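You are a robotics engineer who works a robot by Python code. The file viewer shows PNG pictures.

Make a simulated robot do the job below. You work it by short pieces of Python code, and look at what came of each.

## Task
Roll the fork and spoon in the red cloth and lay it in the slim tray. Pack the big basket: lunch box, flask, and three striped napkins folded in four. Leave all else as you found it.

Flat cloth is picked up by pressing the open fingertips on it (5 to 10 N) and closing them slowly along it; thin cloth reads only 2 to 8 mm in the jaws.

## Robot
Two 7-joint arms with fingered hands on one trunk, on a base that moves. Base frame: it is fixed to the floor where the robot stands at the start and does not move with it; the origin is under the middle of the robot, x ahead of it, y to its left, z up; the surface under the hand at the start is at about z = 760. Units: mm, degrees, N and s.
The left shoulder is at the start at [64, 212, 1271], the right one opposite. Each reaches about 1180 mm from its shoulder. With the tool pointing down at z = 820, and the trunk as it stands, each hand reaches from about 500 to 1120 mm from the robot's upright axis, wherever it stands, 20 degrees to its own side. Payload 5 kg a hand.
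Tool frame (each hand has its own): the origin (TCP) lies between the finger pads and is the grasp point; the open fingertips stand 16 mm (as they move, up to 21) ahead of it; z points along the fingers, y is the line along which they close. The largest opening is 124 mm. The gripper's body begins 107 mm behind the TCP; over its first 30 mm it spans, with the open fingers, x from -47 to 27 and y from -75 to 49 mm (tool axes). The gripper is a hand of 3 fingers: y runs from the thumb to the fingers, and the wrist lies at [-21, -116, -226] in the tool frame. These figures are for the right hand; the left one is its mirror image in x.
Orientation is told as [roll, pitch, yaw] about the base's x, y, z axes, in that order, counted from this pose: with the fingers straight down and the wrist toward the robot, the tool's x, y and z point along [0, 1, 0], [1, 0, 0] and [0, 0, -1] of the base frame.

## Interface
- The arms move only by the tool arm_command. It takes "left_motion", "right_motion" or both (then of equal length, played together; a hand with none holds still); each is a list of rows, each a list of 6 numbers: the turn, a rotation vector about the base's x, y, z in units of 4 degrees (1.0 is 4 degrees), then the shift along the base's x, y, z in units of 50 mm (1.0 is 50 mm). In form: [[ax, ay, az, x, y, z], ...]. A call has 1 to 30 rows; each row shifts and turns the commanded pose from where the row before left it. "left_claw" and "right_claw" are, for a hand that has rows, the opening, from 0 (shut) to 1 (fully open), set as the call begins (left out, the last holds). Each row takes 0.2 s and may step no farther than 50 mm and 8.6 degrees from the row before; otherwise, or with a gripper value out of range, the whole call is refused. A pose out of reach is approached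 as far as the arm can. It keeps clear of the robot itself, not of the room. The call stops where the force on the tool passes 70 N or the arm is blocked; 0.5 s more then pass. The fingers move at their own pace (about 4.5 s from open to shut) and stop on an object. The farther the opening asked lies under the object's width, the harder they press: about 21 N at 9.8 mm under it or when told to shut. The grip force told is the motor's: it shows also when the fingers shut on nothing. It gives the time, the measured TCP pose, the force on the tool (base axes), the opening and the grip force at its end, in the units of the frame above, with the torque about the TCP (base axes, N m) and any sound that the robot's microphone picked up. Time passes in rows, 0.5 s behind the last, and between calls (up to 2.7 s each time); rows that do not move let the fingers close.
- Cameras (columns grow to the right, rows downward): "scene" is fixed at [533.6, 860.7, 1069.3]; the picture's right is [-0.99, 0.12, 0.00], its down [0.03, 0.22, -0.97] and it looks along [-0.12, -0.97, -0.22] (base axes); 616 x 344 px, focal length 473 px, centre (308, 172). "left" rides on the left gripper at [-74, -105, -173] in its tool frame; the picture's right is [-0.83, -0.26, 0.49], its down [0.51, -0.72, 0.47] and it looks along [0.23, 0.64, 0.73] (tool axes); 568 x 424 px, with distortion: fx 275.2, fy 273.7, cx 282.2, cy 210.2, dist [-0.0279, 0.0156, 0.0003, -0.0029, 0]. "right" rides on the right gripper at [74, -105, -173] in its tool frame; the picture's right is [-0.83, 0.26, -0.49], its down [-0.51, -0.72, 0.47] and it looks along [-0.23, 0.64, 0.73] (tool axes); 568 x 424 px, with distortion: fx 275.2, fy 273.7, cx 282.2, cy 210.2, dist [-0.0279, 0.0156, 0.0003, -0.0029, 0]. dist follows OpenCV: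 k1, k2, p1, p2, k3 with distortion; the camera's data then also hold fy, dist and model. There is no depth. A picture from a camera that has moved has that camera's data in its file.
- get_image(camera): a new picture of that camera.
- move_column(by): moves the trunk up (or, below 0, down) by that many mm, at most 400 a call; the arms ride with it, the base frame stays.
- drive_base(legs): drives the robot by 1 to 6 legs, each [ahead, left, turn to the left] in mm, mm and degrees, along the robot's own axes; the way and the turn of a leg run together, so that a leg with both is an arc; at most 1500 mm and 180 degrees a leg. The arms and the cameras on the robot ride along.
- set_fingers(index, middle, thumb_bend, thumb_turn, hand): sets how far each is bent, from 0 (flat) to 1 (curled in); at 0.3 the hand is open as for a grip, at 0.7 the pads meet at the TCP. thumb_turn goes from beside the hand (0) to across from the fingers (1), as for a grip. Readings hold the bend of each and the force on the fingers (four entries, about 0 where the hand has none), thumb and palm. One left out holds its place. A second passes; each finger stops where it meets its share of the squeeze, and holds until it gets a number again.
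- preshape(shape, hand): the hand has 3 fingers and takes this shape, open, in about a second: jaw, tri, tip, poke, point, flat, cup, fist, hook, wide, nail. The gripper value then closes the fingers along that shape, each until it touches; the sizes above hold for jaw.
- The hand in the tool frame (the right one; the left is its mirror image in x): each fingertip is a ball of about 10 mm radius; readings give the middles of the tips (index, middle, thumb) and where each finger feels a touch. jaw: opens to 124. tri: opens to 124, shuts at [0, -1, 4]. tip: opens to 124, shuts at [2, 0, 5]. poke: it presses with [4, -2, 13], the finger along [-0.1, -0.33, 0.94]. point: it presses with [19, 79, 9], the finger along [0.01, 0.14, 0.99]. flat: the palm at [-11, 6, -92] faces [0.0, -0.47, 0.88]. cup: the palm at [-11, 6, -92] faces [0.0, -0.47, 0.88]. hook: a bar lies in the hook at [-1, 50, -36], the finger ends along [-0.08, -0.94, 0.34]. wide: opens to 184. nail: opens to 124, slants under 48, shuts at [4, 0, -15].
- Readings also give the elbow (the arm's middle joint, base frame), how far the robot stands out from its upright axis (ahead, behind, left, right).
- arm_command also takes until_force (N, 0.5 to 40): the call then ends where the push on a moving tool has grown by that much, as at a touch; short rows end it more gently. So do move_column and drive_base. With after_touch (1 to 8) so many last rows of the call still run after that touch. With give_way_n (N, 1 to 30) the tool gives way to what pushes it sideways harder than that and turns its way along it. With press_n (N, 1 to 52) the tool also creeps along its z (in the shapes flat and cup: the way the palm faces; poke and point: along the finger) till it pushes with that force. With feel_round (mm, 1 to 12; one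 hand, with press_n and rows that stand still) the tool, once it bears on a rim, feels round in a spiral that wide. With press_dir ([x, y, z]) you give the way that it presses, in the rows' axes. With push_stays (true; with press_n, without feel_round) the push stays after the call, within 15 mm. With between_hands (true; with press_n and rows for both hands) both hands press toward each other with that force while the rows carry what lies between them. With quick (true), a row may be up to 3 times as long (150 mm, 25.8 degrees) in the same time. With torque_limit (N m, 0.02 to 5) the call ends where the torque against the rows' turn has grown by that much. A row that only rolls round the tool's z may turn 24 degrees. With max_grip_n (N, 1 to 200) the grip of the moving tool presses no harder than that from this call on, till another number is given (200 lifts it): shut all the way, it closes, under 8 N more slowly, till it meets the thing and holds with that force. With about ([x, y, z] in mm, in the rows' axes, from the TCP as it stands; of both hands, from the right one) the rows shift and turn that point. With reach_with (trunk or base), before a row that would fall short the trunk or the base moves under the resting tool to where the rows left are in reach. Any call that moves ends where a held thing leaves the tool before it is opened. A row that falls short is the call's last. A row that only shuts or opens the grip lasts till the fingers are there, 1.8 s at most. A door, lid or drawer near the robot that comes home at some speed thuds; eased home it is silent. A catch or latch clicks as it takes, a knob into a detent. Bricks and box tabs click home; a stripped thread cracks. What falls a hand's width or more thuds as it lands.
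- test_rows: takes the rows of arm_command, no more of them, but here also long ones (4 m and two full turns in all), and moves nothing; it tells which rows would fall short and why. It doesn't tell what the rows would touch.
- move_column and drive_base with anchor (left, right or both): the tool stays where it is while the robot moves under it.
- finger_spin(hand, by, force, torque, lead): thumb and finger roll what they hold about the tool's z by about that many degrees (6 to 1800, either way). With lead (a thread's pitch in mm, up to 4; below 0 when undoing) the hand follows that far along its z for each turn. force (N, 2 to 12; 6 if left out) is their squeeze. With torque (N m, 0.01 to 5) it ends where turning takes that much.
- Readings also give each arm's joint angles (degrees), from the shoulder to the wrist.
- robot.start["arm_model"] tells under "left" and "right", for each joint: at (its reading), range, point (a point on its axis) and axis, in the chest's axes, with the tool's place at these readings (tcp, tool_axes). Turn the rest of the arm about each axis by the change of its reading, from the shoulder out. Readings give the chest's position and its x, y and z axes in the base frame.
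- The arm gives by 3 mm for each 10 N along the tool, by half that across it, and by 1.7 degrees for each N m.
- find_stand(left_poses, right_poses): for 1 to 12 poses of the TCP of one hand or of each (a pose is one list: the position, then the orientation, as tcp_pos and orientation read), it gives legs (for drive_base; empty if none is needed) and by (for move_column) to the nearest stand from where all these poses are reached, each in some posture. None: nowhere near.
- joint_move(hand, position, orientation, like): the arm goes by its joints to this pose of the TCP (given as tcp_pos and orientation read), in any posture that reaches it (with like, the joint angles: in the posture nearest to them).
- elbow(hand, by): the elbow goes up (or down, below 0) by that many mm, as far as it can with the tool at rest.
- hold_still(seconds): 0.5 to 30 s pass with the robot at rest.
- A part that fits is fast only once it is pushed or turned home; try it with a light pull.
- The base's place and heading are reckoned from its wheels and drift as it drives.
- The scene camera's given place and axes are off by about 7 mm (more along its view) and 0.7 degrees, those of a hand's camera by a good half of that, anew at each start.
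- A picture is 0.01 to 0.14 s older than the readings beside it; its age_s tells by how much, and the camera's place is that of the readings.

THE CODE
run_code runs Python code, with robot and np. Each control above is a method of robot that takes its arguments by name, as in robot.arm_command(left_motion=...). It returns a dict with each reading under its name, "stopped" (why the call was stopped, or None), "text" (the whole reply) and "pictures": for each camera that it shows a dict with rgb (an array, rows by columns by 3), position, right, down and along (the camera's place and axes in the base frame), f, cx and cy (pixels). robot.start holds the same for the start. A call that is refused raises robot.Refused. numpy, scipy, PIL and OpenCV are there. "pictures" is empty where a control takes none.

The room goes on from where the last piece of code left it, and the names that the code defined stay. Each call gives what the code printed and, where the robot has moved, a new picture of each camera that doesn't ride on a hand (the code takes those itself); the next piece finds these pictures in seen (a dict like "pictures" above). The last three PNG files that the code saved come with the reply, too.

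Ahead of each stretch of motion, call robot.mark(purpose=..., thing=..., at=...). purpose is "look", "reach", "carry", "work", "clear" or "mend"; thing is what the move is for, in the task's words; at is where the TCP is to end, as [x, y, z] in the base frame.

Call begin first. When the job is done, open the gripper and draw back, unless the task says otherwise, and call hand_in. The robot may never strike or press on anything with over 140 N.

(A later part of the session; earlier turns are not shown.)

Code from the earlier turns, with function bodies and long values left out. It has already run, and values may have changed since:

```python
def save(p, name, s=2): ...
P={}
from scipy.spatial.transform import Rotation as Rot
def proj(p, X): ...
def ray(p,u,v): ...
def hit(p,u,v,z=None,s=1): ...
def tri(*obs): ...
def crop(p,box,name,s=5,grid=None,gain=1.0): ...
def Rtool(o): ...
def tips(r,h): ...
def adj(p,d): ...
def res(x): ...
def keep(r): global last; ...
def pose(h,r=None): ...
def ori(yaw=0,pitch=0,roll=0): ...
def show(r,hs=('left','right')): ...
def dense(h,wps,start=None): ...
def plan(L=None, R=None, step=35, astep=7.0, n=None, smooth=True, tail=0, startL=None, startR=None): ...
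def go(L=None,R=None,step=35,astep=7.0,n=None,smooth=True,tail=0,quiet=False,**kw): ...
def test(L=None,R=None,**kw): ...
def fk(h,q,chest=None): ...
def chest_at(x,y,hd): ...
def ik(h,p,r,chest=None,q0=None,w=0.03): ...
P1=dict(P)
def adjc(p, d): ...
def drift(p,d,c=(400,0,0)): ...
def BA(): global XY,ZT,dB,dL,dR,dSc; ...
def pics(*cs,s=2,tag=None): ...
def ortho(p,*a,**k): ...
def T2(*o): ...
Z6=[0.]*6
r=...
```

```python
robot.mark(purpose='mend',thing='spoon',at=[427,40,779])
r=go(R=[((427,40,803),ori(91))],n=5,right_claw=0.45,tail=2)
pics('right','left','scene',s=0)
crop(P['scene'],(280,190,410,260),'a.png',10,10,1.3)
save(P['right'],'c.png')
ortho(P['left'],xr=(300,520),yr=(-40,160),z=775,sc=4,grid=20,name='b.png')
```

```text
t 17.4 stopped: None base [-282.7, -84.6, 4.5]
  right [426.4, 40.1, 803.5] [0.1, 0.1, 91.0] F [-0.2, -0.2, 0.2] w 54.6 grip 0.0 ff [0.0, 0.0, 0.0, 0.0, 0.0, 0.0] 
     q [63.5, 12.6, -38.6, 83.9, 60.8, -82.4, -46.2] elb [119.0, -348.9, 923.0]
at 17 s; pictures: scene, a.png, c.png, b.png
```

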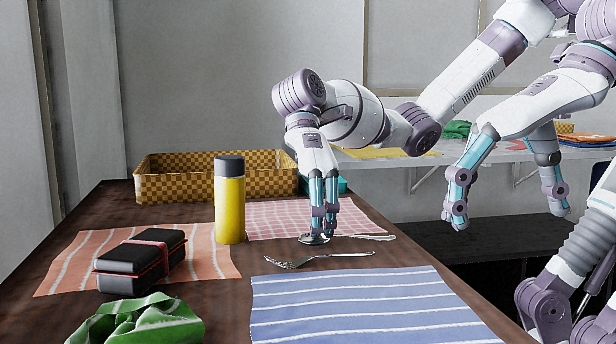

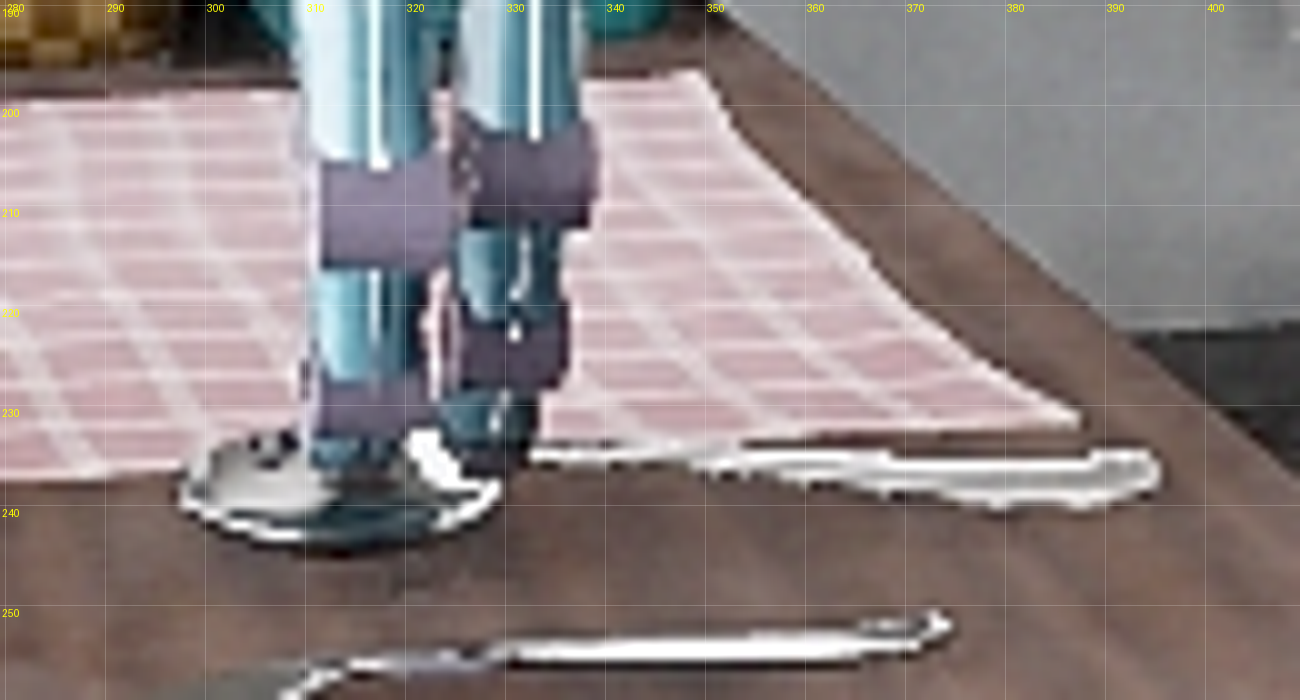

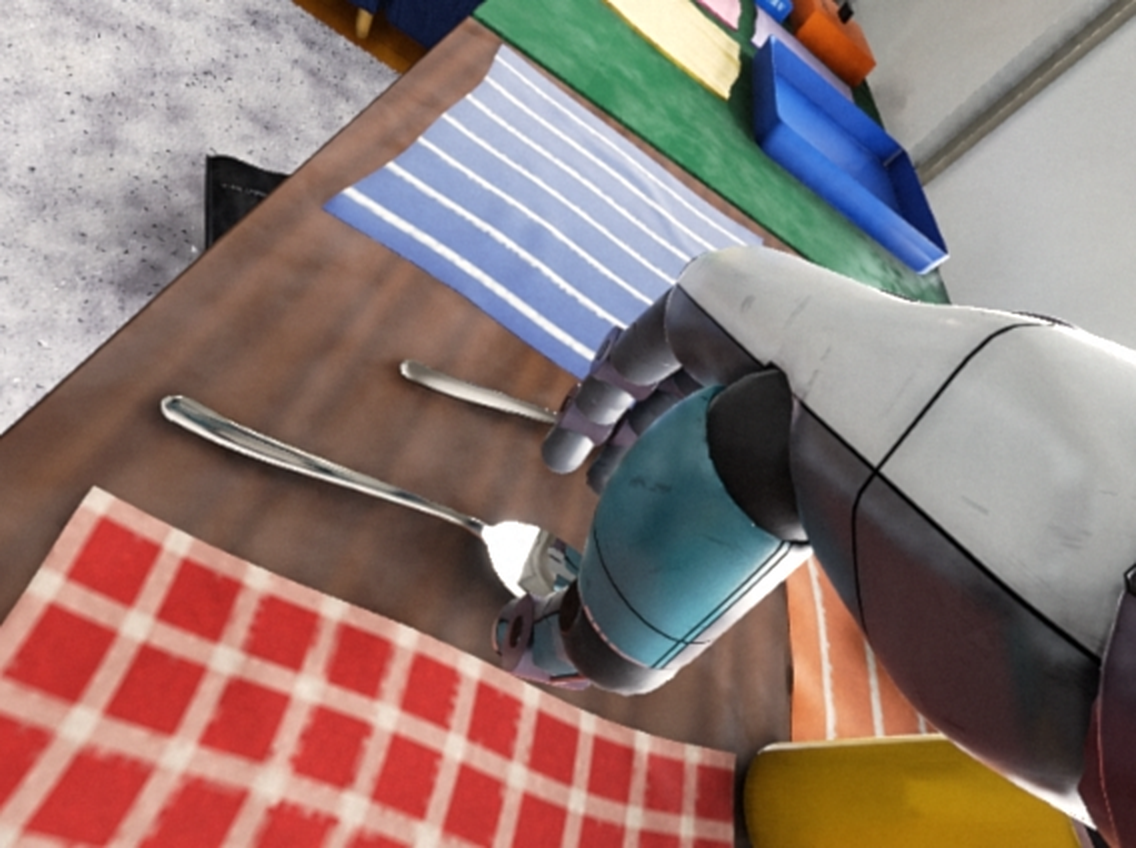

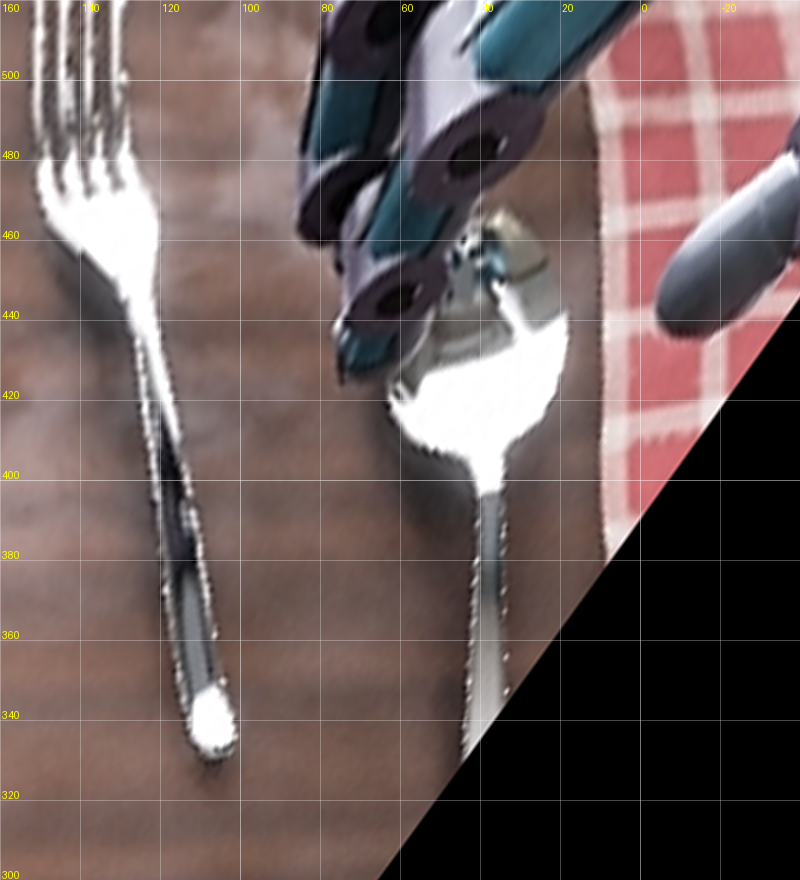

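```python
r=go(R=[((427.5,40,779.5),ori(90,5))],n=4)
r=keep(robot.arm_command(right_motion=[Z6]*5,right_claw=0,max_grip_n=10)); show(r,['right']); print(r['right_fingertips'],tips(r,'right'))
pics('right','left','scene',s=0)
crop(P['scene'],(280,190,410,260),'a.png',10,10,1.3)
crop(P['right'],(60,150,380,360),'b.png',4,20,1.5)
```

```text
t 18.6 stopped: None base [-282.7, -84.6, 4.5]
  right [427.9, 40.6, 780.2] [-0.1, 4.9, 89.9] F [0.8, -0.1, 2.6] w 54.6 grip 0.1 ff [2.4, 0.0, 0.1, 0.0, 0.0, 0.0] 
     q [64.2, 11.8, -41.3, 82.0, 56.8, -82.6, -44.4] elb [123.2, -341.0, 924.9]
t 21.3 stopped: None base [-282.7, -84.6, 4.5]
  right [427.8, 40.5, 779.1] [-0.1, 5.0, 89.9] F [0.1, 0.4, 0.3] w 20.3 grip 4.6 ff [0.3, 0.4, 0.2, 0.0, 0.1, 0.0] 
     q [64.1, 11.9, -41.3, 82.0, 56.7, -82.6, -44.4] elb [122.0, -341.1, 924.9]
[[8.0, 14.5, 4.3], [-16.1, 19.1, 3.7], [1.5, -17.0, 2.3]] [[419.83208401  54.58276516 773.53870156]
 [443.93905903  59.17915253 773.7774034 ]
 [426.27411088  23.36664114 778.28779528]]
at 21 s; pictures: scene, a.png, b.png
```

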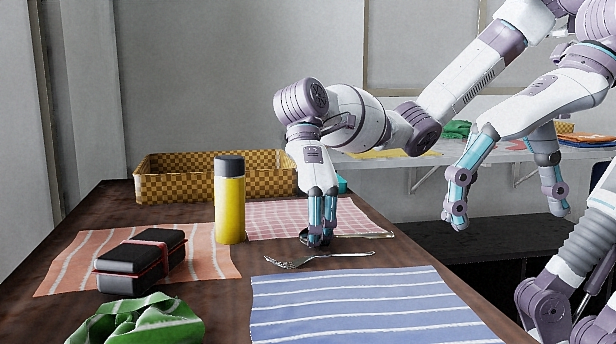

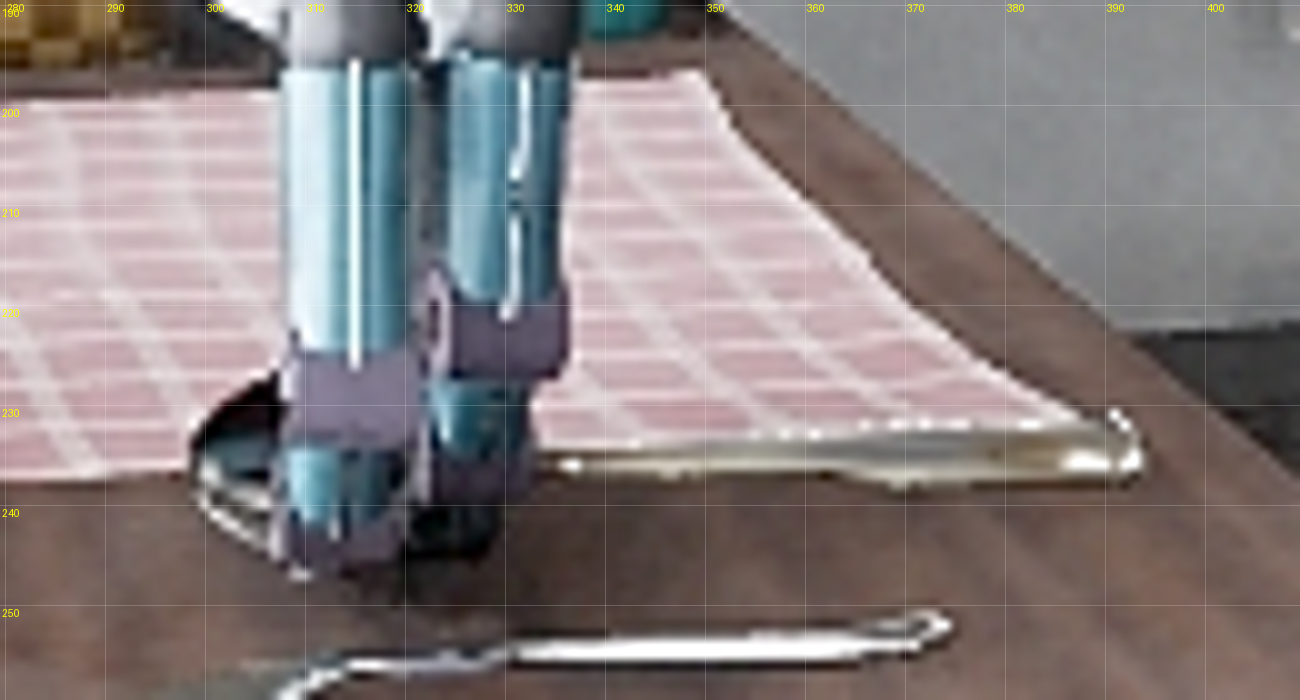

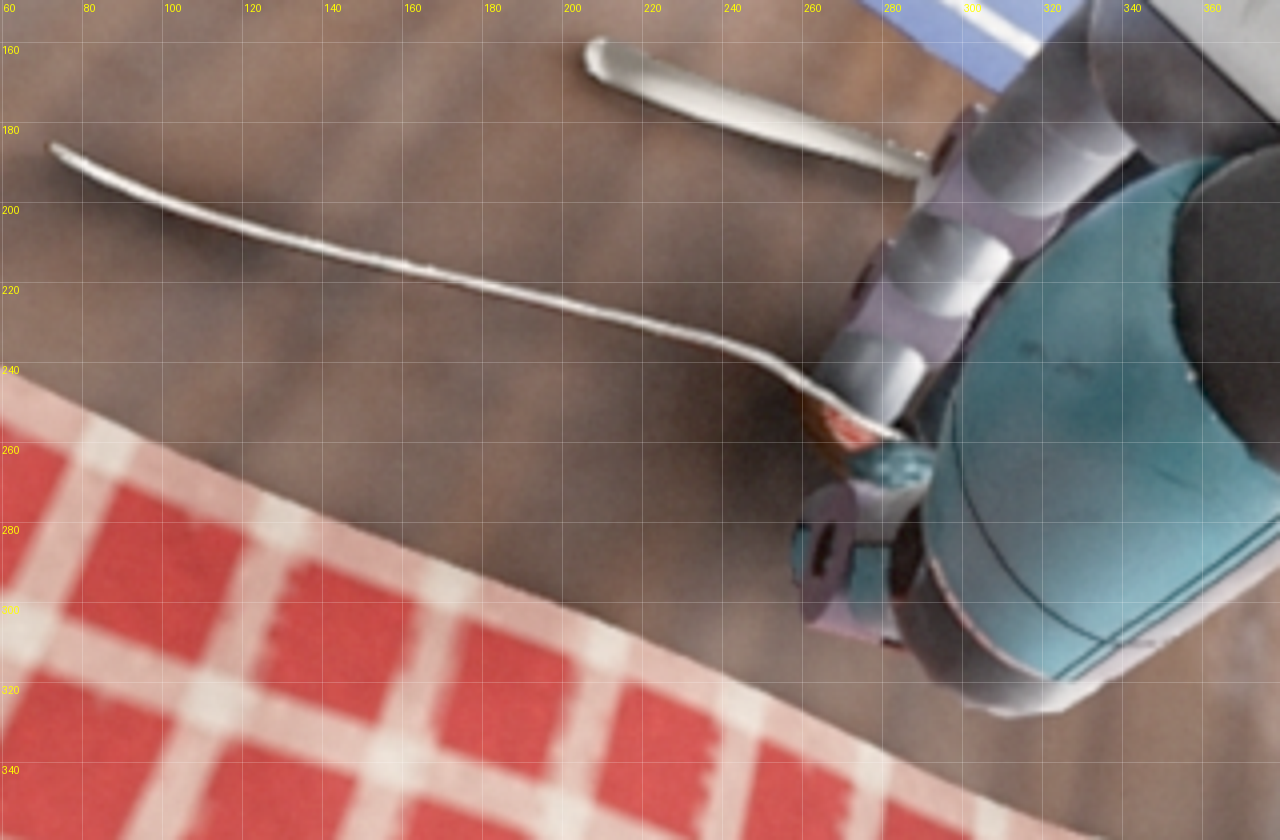

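```python
r=keep(robot.arm_command(right_motion=[Z6]*6,right_claw=0,max_grip_n=12)); show(r,['right']); print(r['right_fingertips'],tips(r,'right'))
pics('right','left','scene',s=0)
crop(P['scene'],(280,190,410,260),'a.png',10,10,1.3)
crop(P['right'],(60,150,380,360),'b.png',4,20,1.5)
crop(P['left'],(440,10,568,130),'c.png',8,20,1.2)
```

```text
t 23.0 stopped: None base [-282.7, -84.6, 4.5]
  right [427.8, 40.5, 779.1] [-0.1, 5.0, 89.9] F [0.1, 0.2, 0.3] w 9.4 grip 6.8 ff [1.2, 0.3, 0.0, 0.0, 1.0, 0.1] 
     q [64.1, 11.9, -41.3, 82.0, 56.7, -82.6, -44.4] elb [122.0, -341.1, 924.9]
[[8.2, 9.9, 3.6], [-16.1, 14.5, 5.2], [0.7, -13.8, 2.8]] [[419.62297136  50.06160613 774.63660546]
 [443.93345089  54.46592611 772.68403005]
 [427.08046906  26.50960549 777.51219126]]
at 23 s; pictures: scene, a.png, b.png, c.png
```

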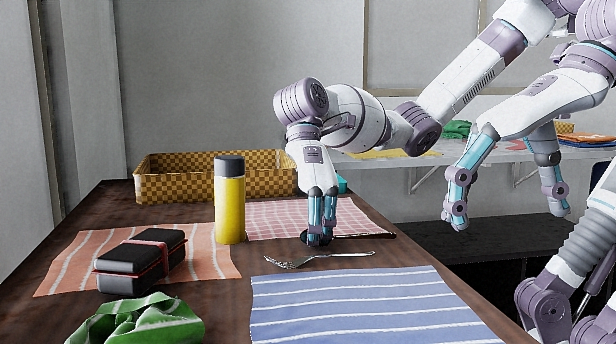

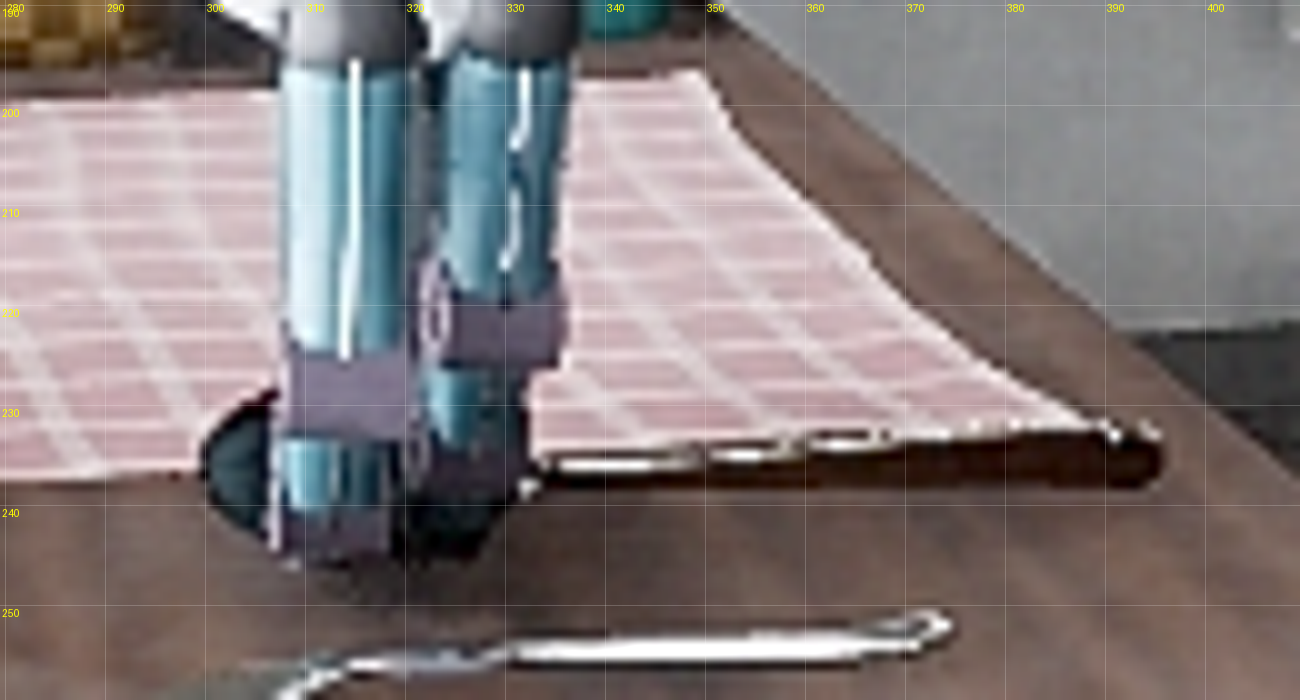

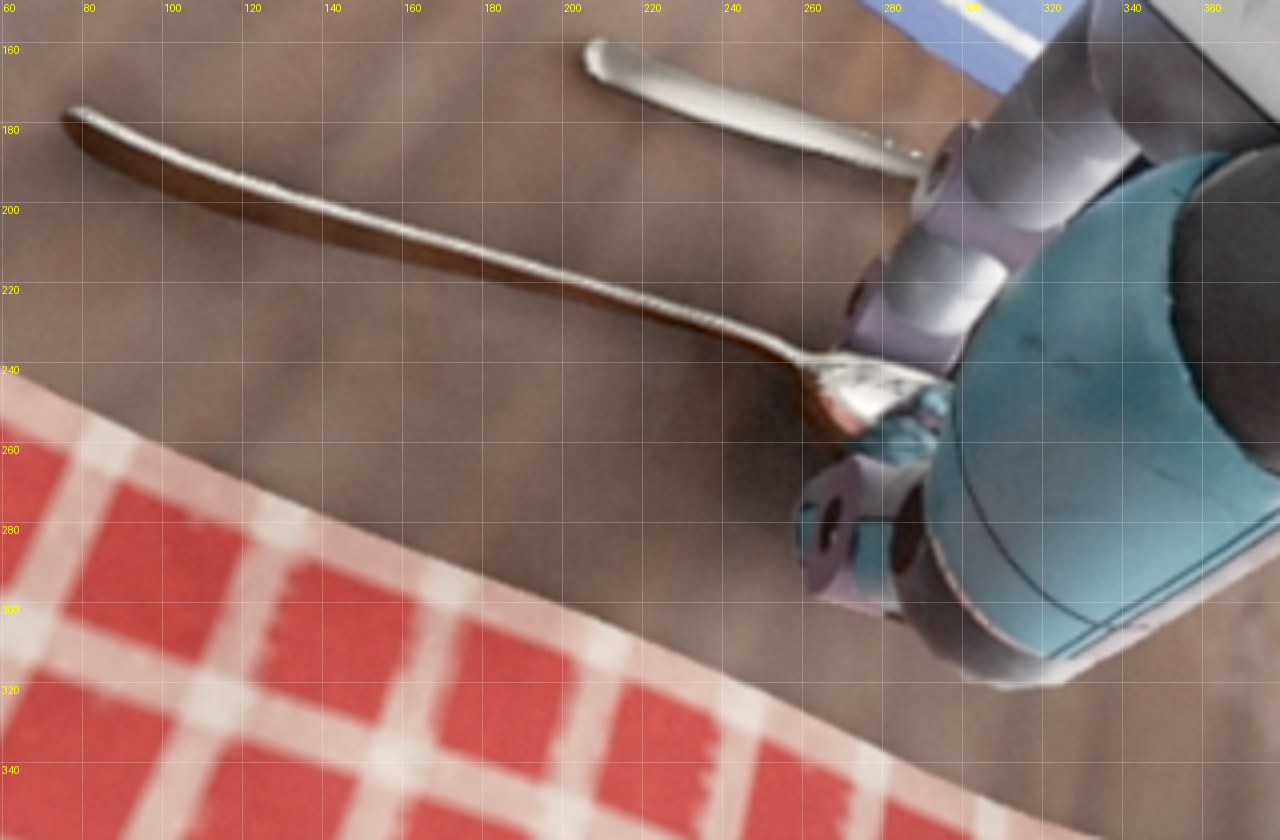

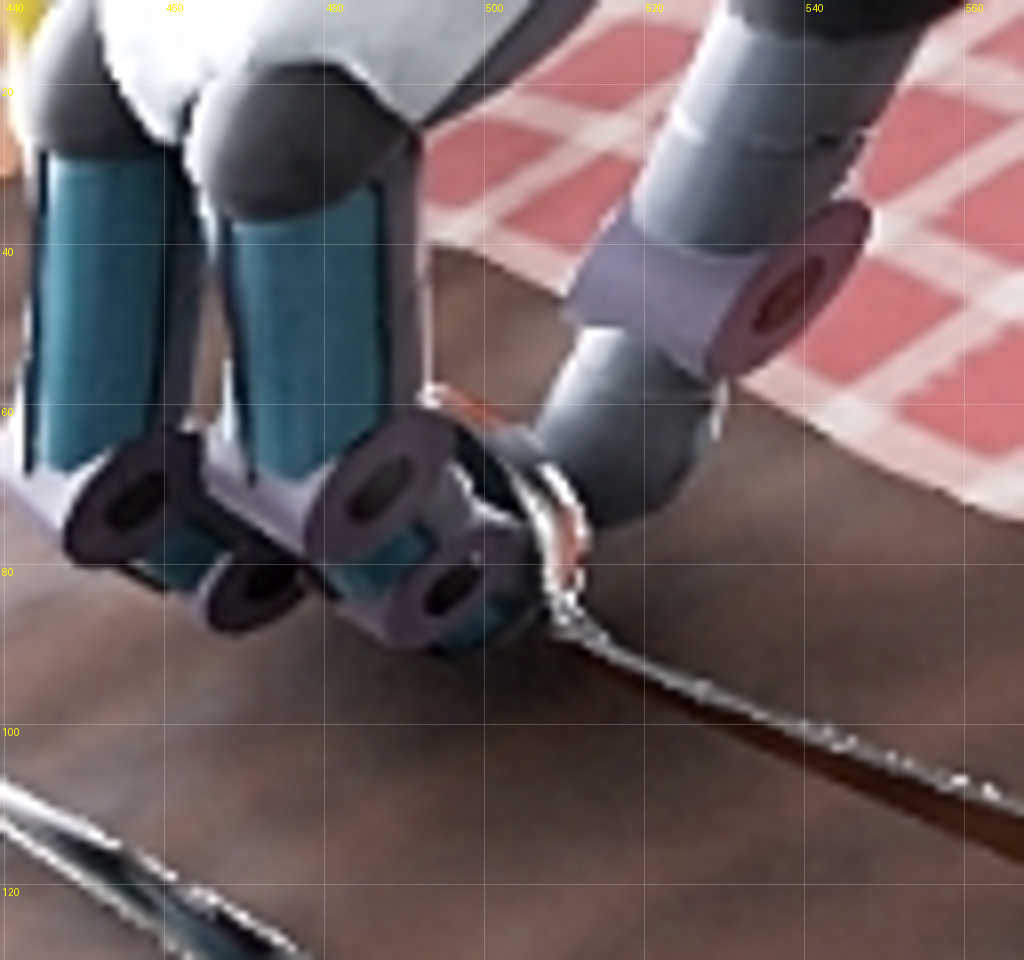

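```python
for i in range(3):
    r=keep(robot.arm_command(right_motion=[Z6]*5,right_claw=0,max_grip_n=12)); show(r,['right']); print(r['right_fingertips'])
    if r['right_finger forces'][4]>6: break
pics('right','left','scene',s=0)
crop(P['scene'],(280,190,410,260),'a.png',10,10,1.3)
crop(P['right'],(60,150,380,360),'b.png',4,20,1.5)
crop(P['left'],(440,10,568,130),'c.png',8,20,1.2)
```

```text
t 24.1 stopped: None base [-282.7, -84.6, 4.5]
  right [427.9, 40.4, 778.9] [-0.1, 5.0, 89.9] F [0.4, -0.3, -0.2] w 7.5 grip 8.0 ff [3.4, 1.9, 0.0, 0.0, 5.2, 0.1] 
     q [64.1, 11.9, -41.3, 81.9, 56.7, -82.6, -44.4] elb [122.0, -341.1, 924.9]
[[9.4, 8.8, 3.9], [-14.8, 11.6, 4.6], [1.2, -12.8, 2.4]]
t 25.2 stopped: None base [-282.7, -84.6, 4.5]
  right [427.9, 40.4, 778.8] [-0.1, 5.0, 89.9] F [0.4, -0.1, -0.3] w 7.5 grip 8.4 ff [3.5, 2.0, 0.0, 0.0, 5.2, 0.0] 
     q [64.1, 11.9, -41.3, 81.9, 56.7, -82.6, -44.4] elb [122.0, -341.1, 924.9]
[[9.4, 8.8, 3.9], [-14.8, 11.6, 4.6], [1.2, -12.8, 2.4]]
t 26.3 stopped: None base [-282.7, -84.6, 4.5]
  right [427.9, 40.4, 778.9] [-0.1, 5.0, 89.9] F [0.4, -0.3, -0.2] w 7.3 grip 8.7 ff [3.6, 2.1, 0.1, 0.0, 5.5, 0.1] 
     q [64.1, 11.9, -41.3, 81.9, 56.7, -82.6, -44.4] elb [122.0, -341.1, 924.9]
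[[9.4, 8.8, 3.9], [-14.8, 11.6, 4.6], [1.2, -12.8, 2.4]]
at 26 s; pictures: scene, a.png, b.png, c.png
```

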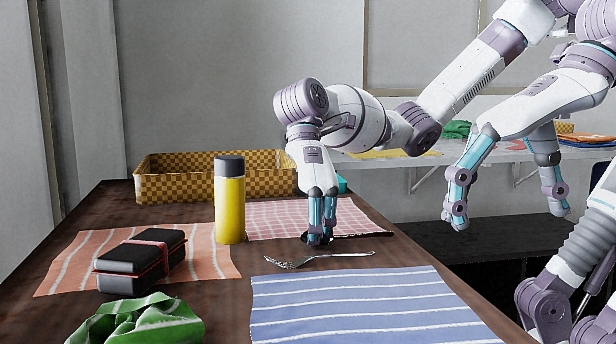

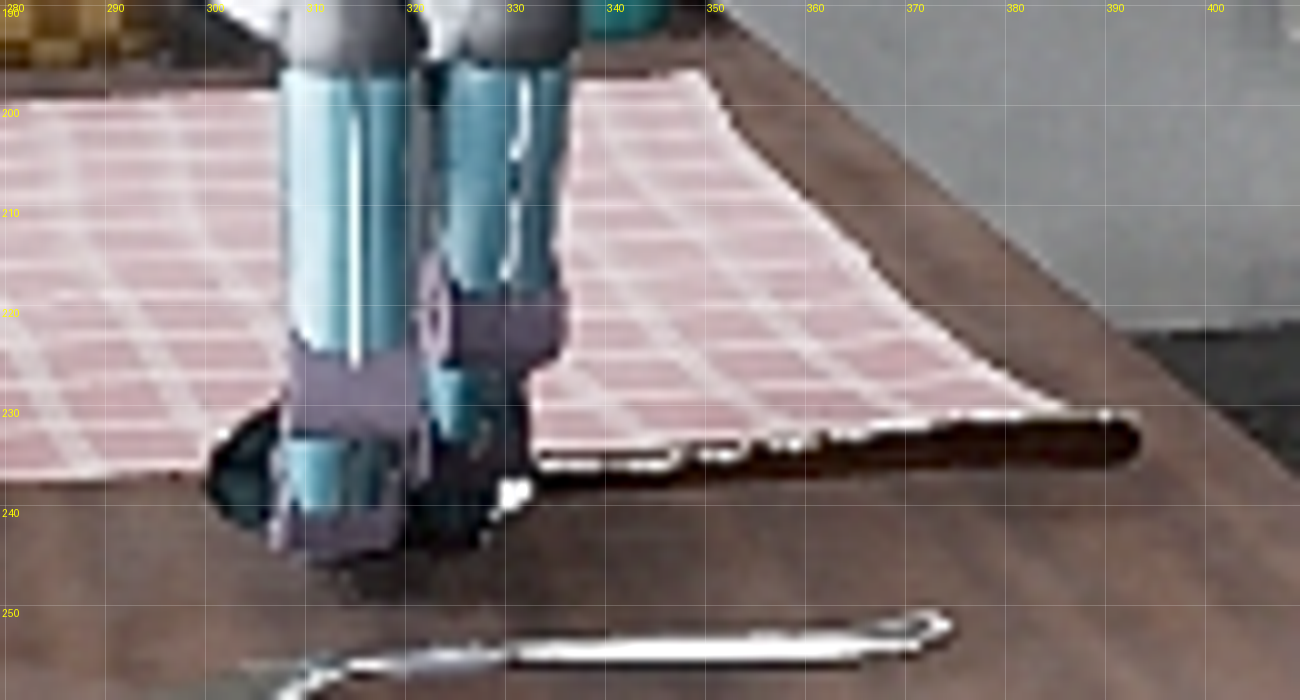

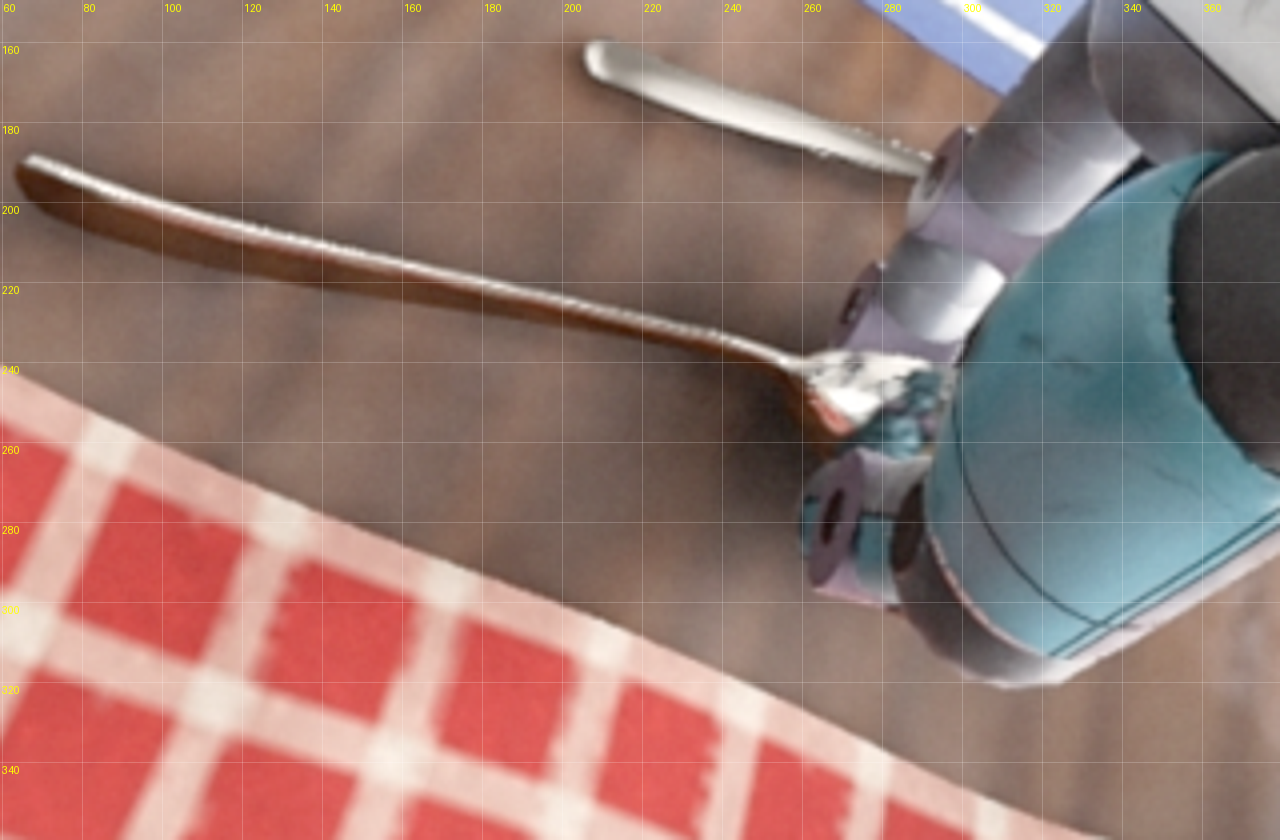

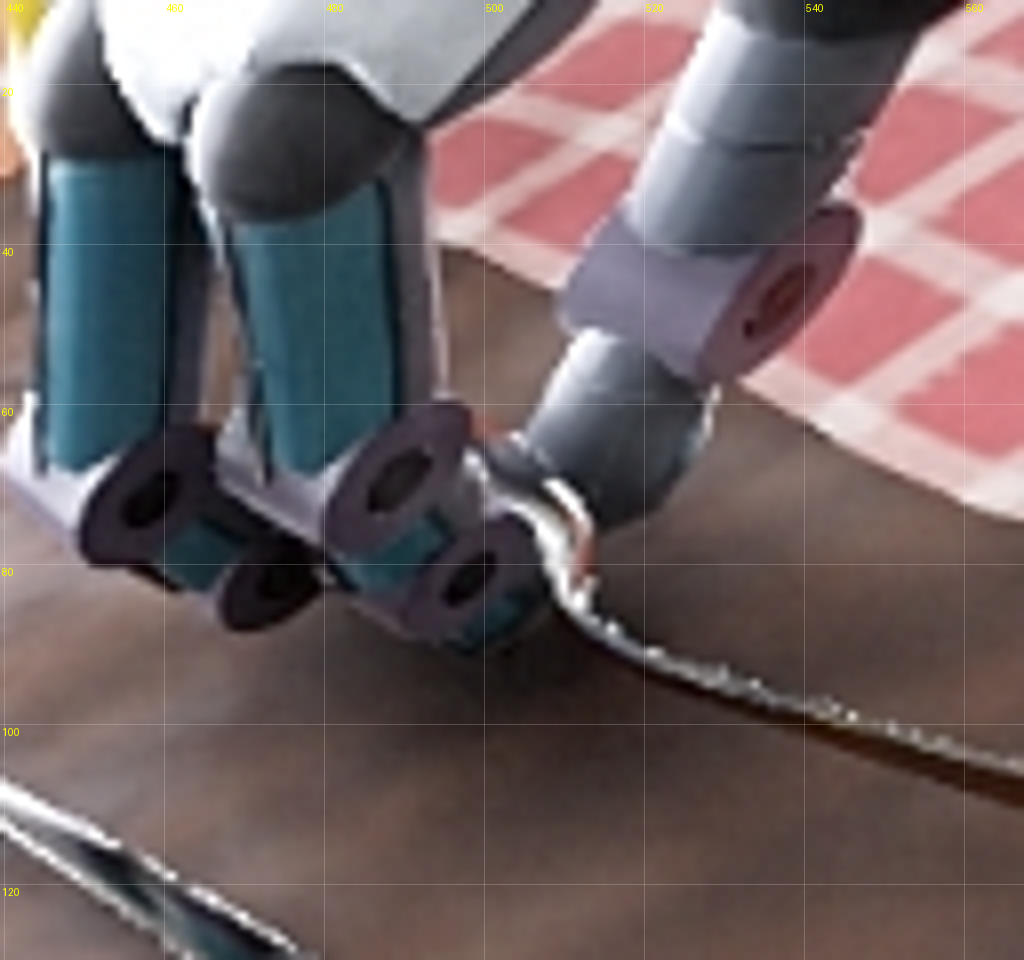

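```python
E,e=tri((P['right'],64,192),(P['scene'],393.7,234)); print(E,e)
p,q=pose('right'); print('handle end in tool-yaw frame',q.inv().apply(E-p))
robot.mark(purpose='carry',thing='spoon',at=[402,-192,785])
r=go(R=[((428,40,795),ori(90,5)),((425,5,815),ori(78,3)),((405,-160,815),ori(14,-17)),((402,-192,802),ori(3.3,-22))],step=[8,16,22,14],astep=6)
print(r['right_fingertips'])
pics('right','scene')
```

```text
[277.57116597  17.31195771 766.36822656] [0.9633519372874836, 0.9633519372874837]
handle end in tool-yaw frame [-22.16930903 150.31342073 -14.25688143]
t 30.6 stopped: None base [-282.7, -84.6, 4.5]
  right [402.0, -192.3, 802.7] [0.1, -21.8, 3.5] F [-1.0, -0.3, -0.7] w 4.7 grip 8.4 ff [5.8, 2.8, 0.0, 0.0, 8.1, 0.0] 
     q [24.3, 13.3, -13.5, 120.4, -6.4, -61.2, 21.9] elb [-163.9, -391.1, 802.9]
[[7.9, 8.4, 5.9], [-16.5, 11.8, 4.8], [1.1, -12.2, 2.6]]
at 31 s; pictures: scene, right.png, scene.png
```

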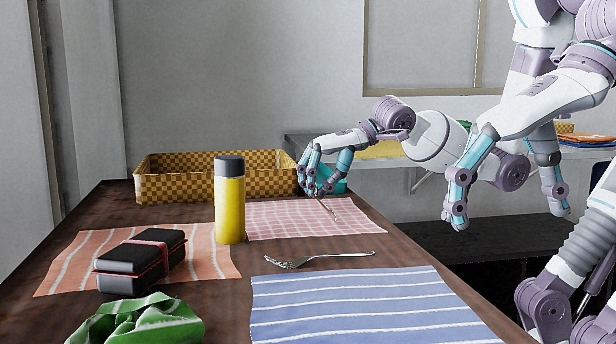

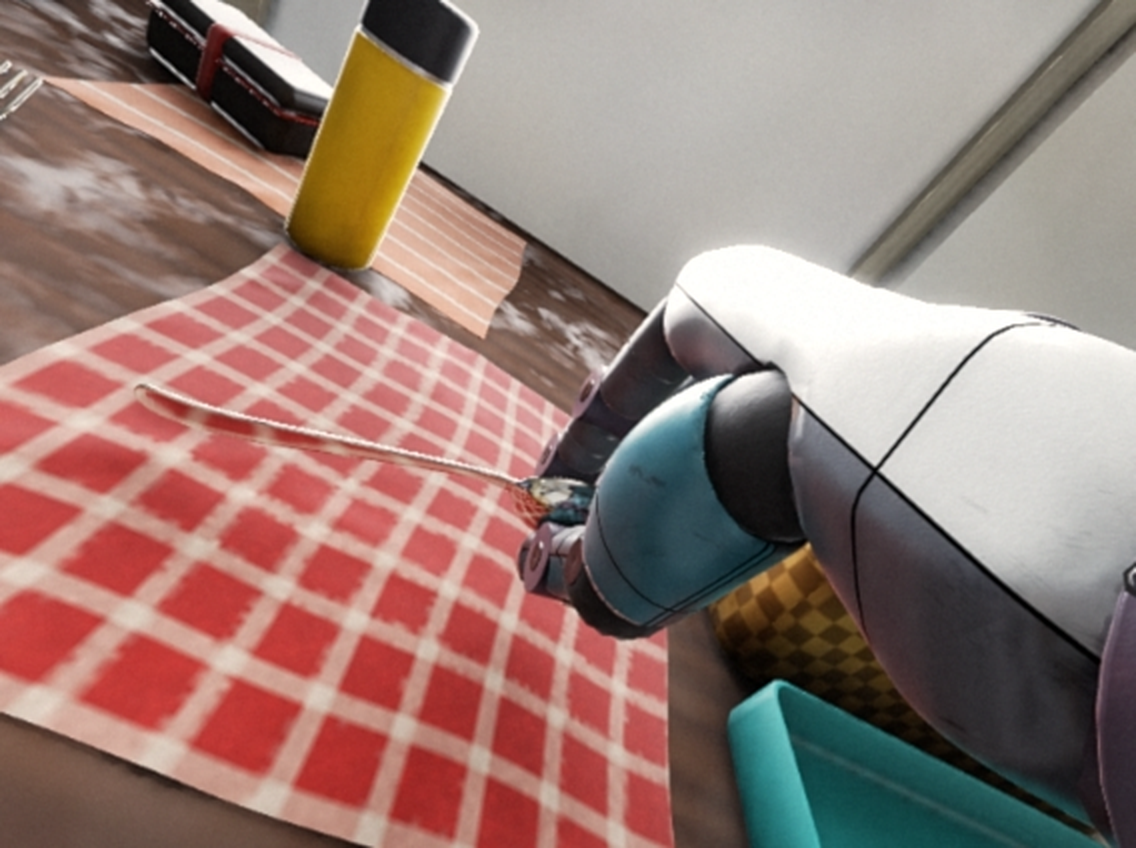

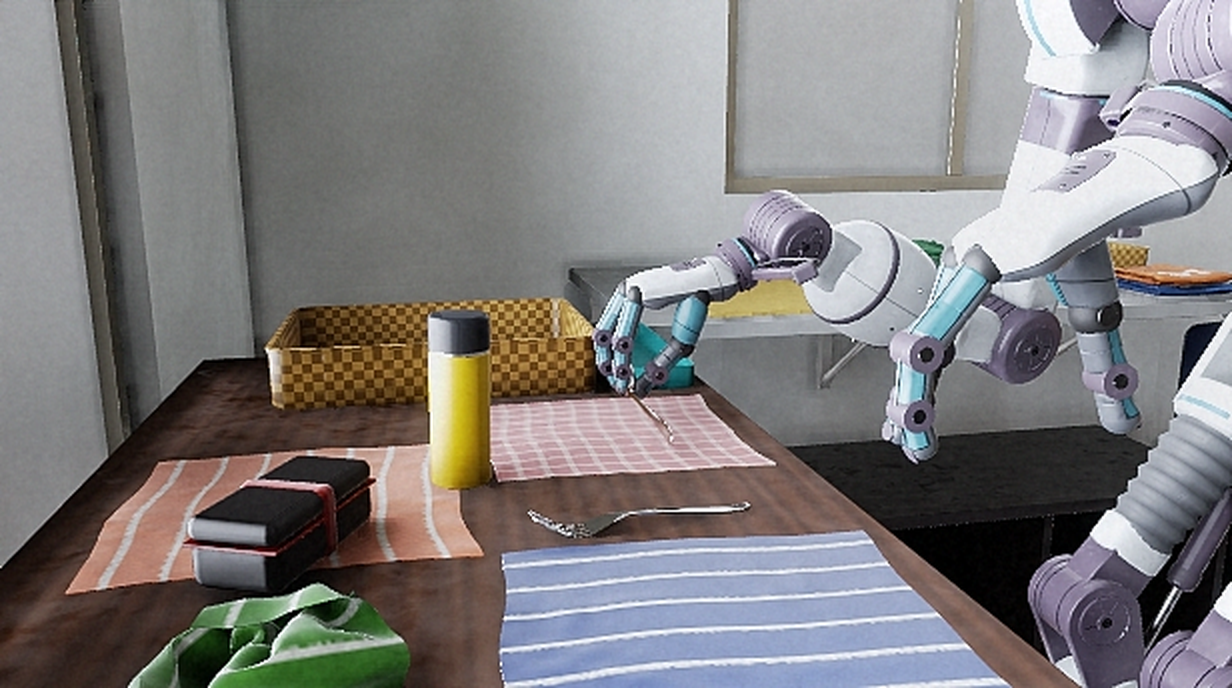

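```python
print('end',T2((P['right'],137,391),(P['scene'],672,441)))
print('neck',T2((P['right'],515,482),(P['scene'],632,393)))
crop(P['scene'],(280,150,410,240),'a.png',10,10,1.3)
```

```text
end (array([380.3, -43.7, 777.7]), array([0.4, 0.4]))
neck (array([ 407. , -164.9,  800.7]), array([4.3, 4.3]))
at 31 s; pictures: a.png
```

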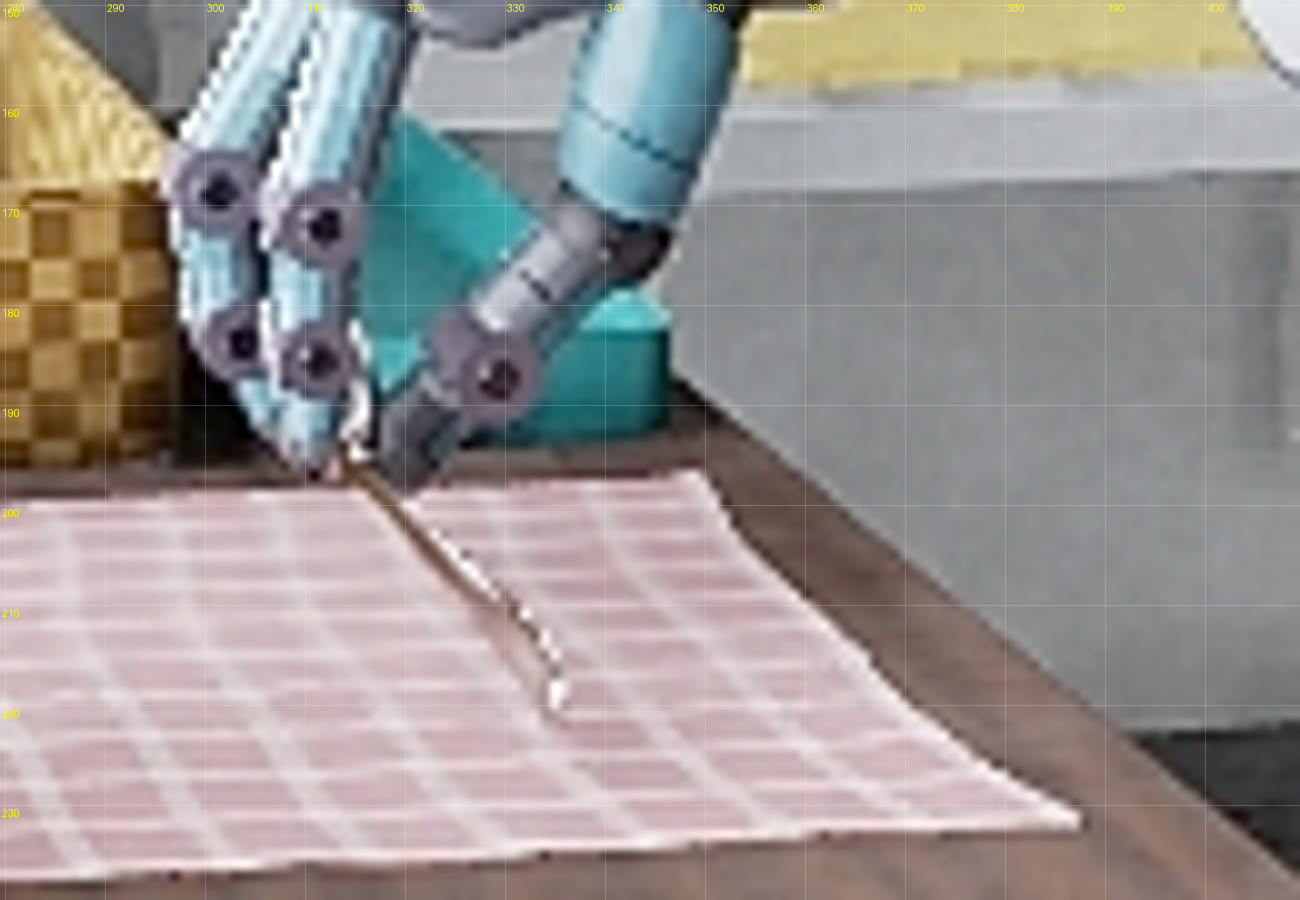

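```python
p,q=pose('right')
q1=Rot.from_euler('x',5,degrees=True)*Rot.from_euler('z',-1.2,degrees=True)*q
r=go(R=[((402,-192,784),q1)],n=3)
robot.mark(purpose='clear',thing='spoon',at=[402,-192,830])
r=go(R=[((401,-192,789),q1),((402,-192,828),q1)],step=[1.2,13],right_claw=0.3,max_grip_n=200)
pics('right','scene')
```

```text
t 31.7 stopped: None base [-282.6, -84.6, 4.5]
  right [402.4, -192.3, 783.6] [5.2, -22.2, 0.5] F [-0.6, -0.4, -1.2] w 4.7 grip 8.4 ff [4.9, 2.8, 0.0, 0.0, 6.6, 0.1] 
     q [22.4, 12.5, -11.8, 118.7, -4.6, -56.6, 24.2] elb [-179.0, -387.0, 801.1]
t 33.6 stopped: None base [-282.7, -84.6, 4.5]
  right [401.7, -191.2, 827.6] [5.9, -21.9, 0.2] F [-0.8, -0.1, -0.7] w 37.7 grip 0.1 ff [0.0, 0.0, 0.0, 0.0, 0.0, 0.1] 
     q [24.7, 12.6, -11.3, 122.5, -2.6, -62.8, 23.5] elb [-160.1, -385.9, 802.9]
at 34 s; pictures: scene, right.png, scene.png
```

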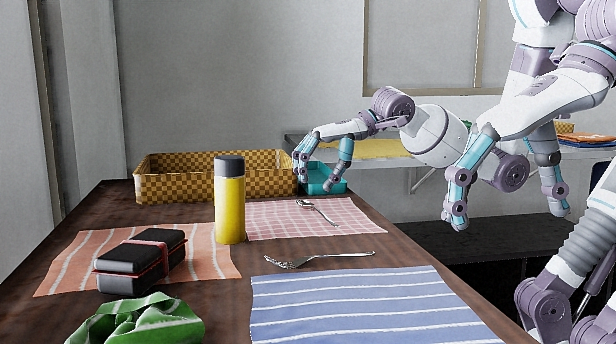

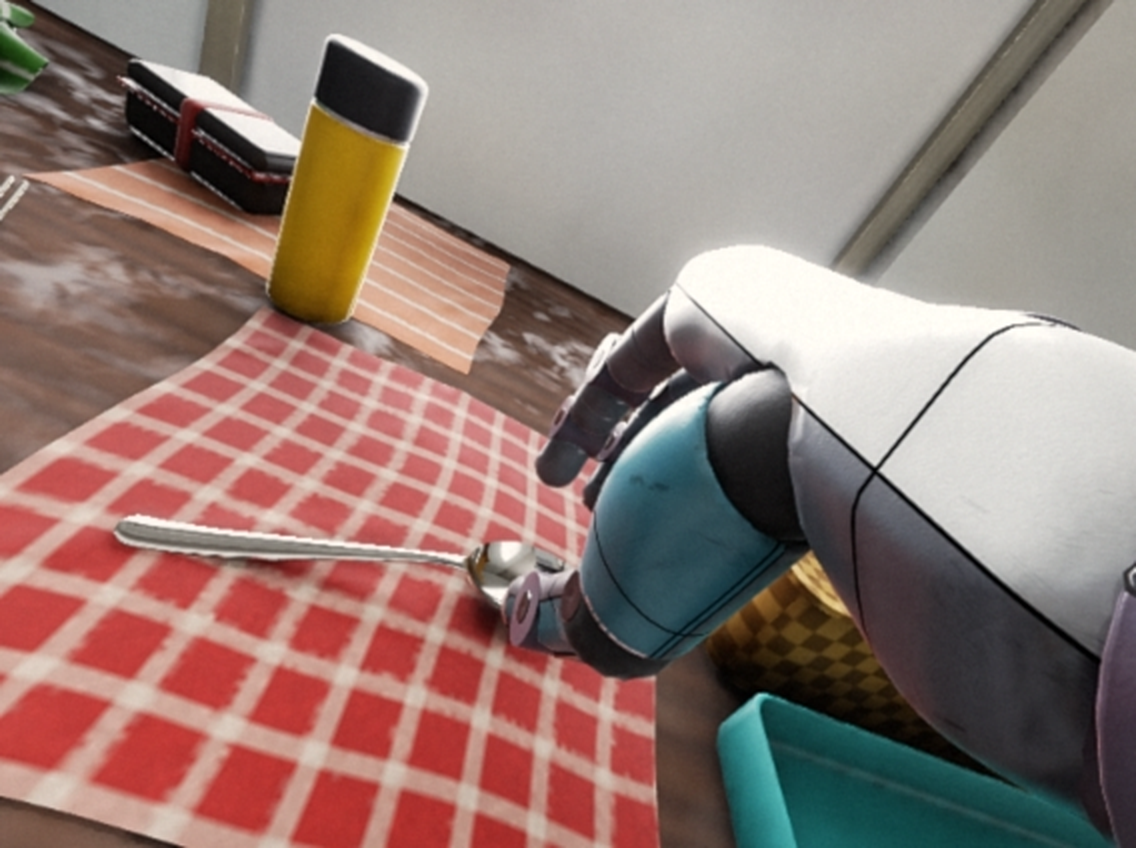

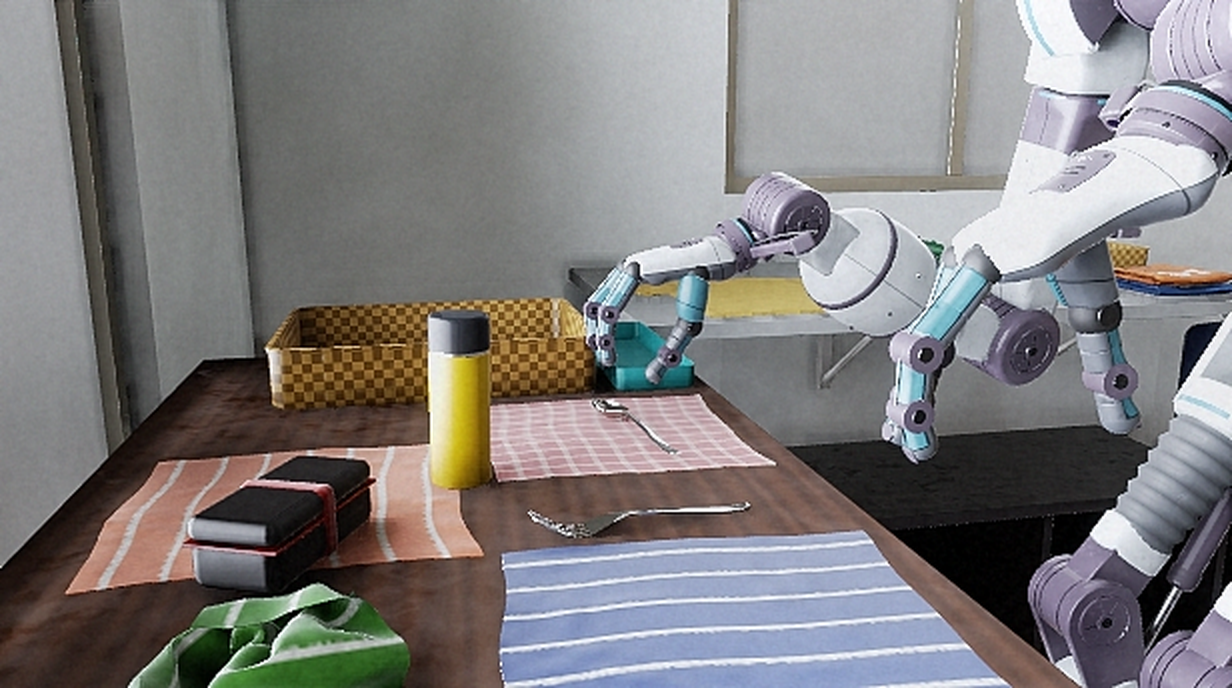

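```python
print('spoon end',T2((P['right'],116,530),(P['scene'],675,453)),'neck',T2((P['right'],465,562),(P['scene'],625,413)))
l=adjc(P1['left'],dL); s=P['scene']
for a,b in [((1009,295),(749,505)),((862,208),(626,513)),((781,158),(529,513))]: print(T2((l,*a),(s,*b)))
robot.mark(purpose='reach',thing='fork',at=[436,121,775])
r=keep(robot.preshape(shape='nail',hand='right')); print(r['right_fingertips'],r['right_width'])
r=go(R=[((415,-60,850),ori(45,-10)),((432,105,825),ori(98)),((434,121,800),ori(102))],right_claw=0.17,step=[35,32,14],astep=7)
print(r['right_fingertips'],r['right_bend'])
pics('right','left','scene',s=0)
crop(P['scene'],(250,180,390,280),'a.png',9,10,1.3)
crop(P['right'],(160,150,380,360),'b.png',4,20,1.5)
crop(P['left'],(360,0,530,160),'c.png',6,20,1.2)
```

```text
spoon end (array([374.7, -47.6, 762.5]), array([2.1, 2.1])) neck (array([ 413.9, -165.7,  775. ]), array([2., 2.]))
(array([338.1,  98.3, 763.1]), array([0.2, 0.2]))
(array([449.5, 122.1, 770.3]), array([0.5, 0.5]))
(array([530.5, 141.5, 781.7]), array([1.1, 1.1]))
[[2.0, 69.5, 3.7], [-13.3, -3.1, -51.6], [0.7, -71.4, 3.0]] 121.4
t 38.4 stopped: None base [-282.6, -84.6, 4.5]
  right [434.4, 120.3, 800.1] [0.0, 0.1, 101.9] F [-0.4, 0.2, -0.1] w 21.1 grip 0.0 ff [0.0, 0.0, 0.0, 0.0, 0.0, 0.1] 
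     q [70.4, 5.6, -45.0, 71.6, 65.2, -81.6, -55.4] elb [157.2, -284.9, 957.2]
[[5.7, 20.0, -14.3], [-13.6, -3.9, -57.2], [3.2, -22.3, -17.1]] [0.72, 0.93, 0.5, 1.0]
at 38 s; pictures: scene, a.png, b.png, c.png
```

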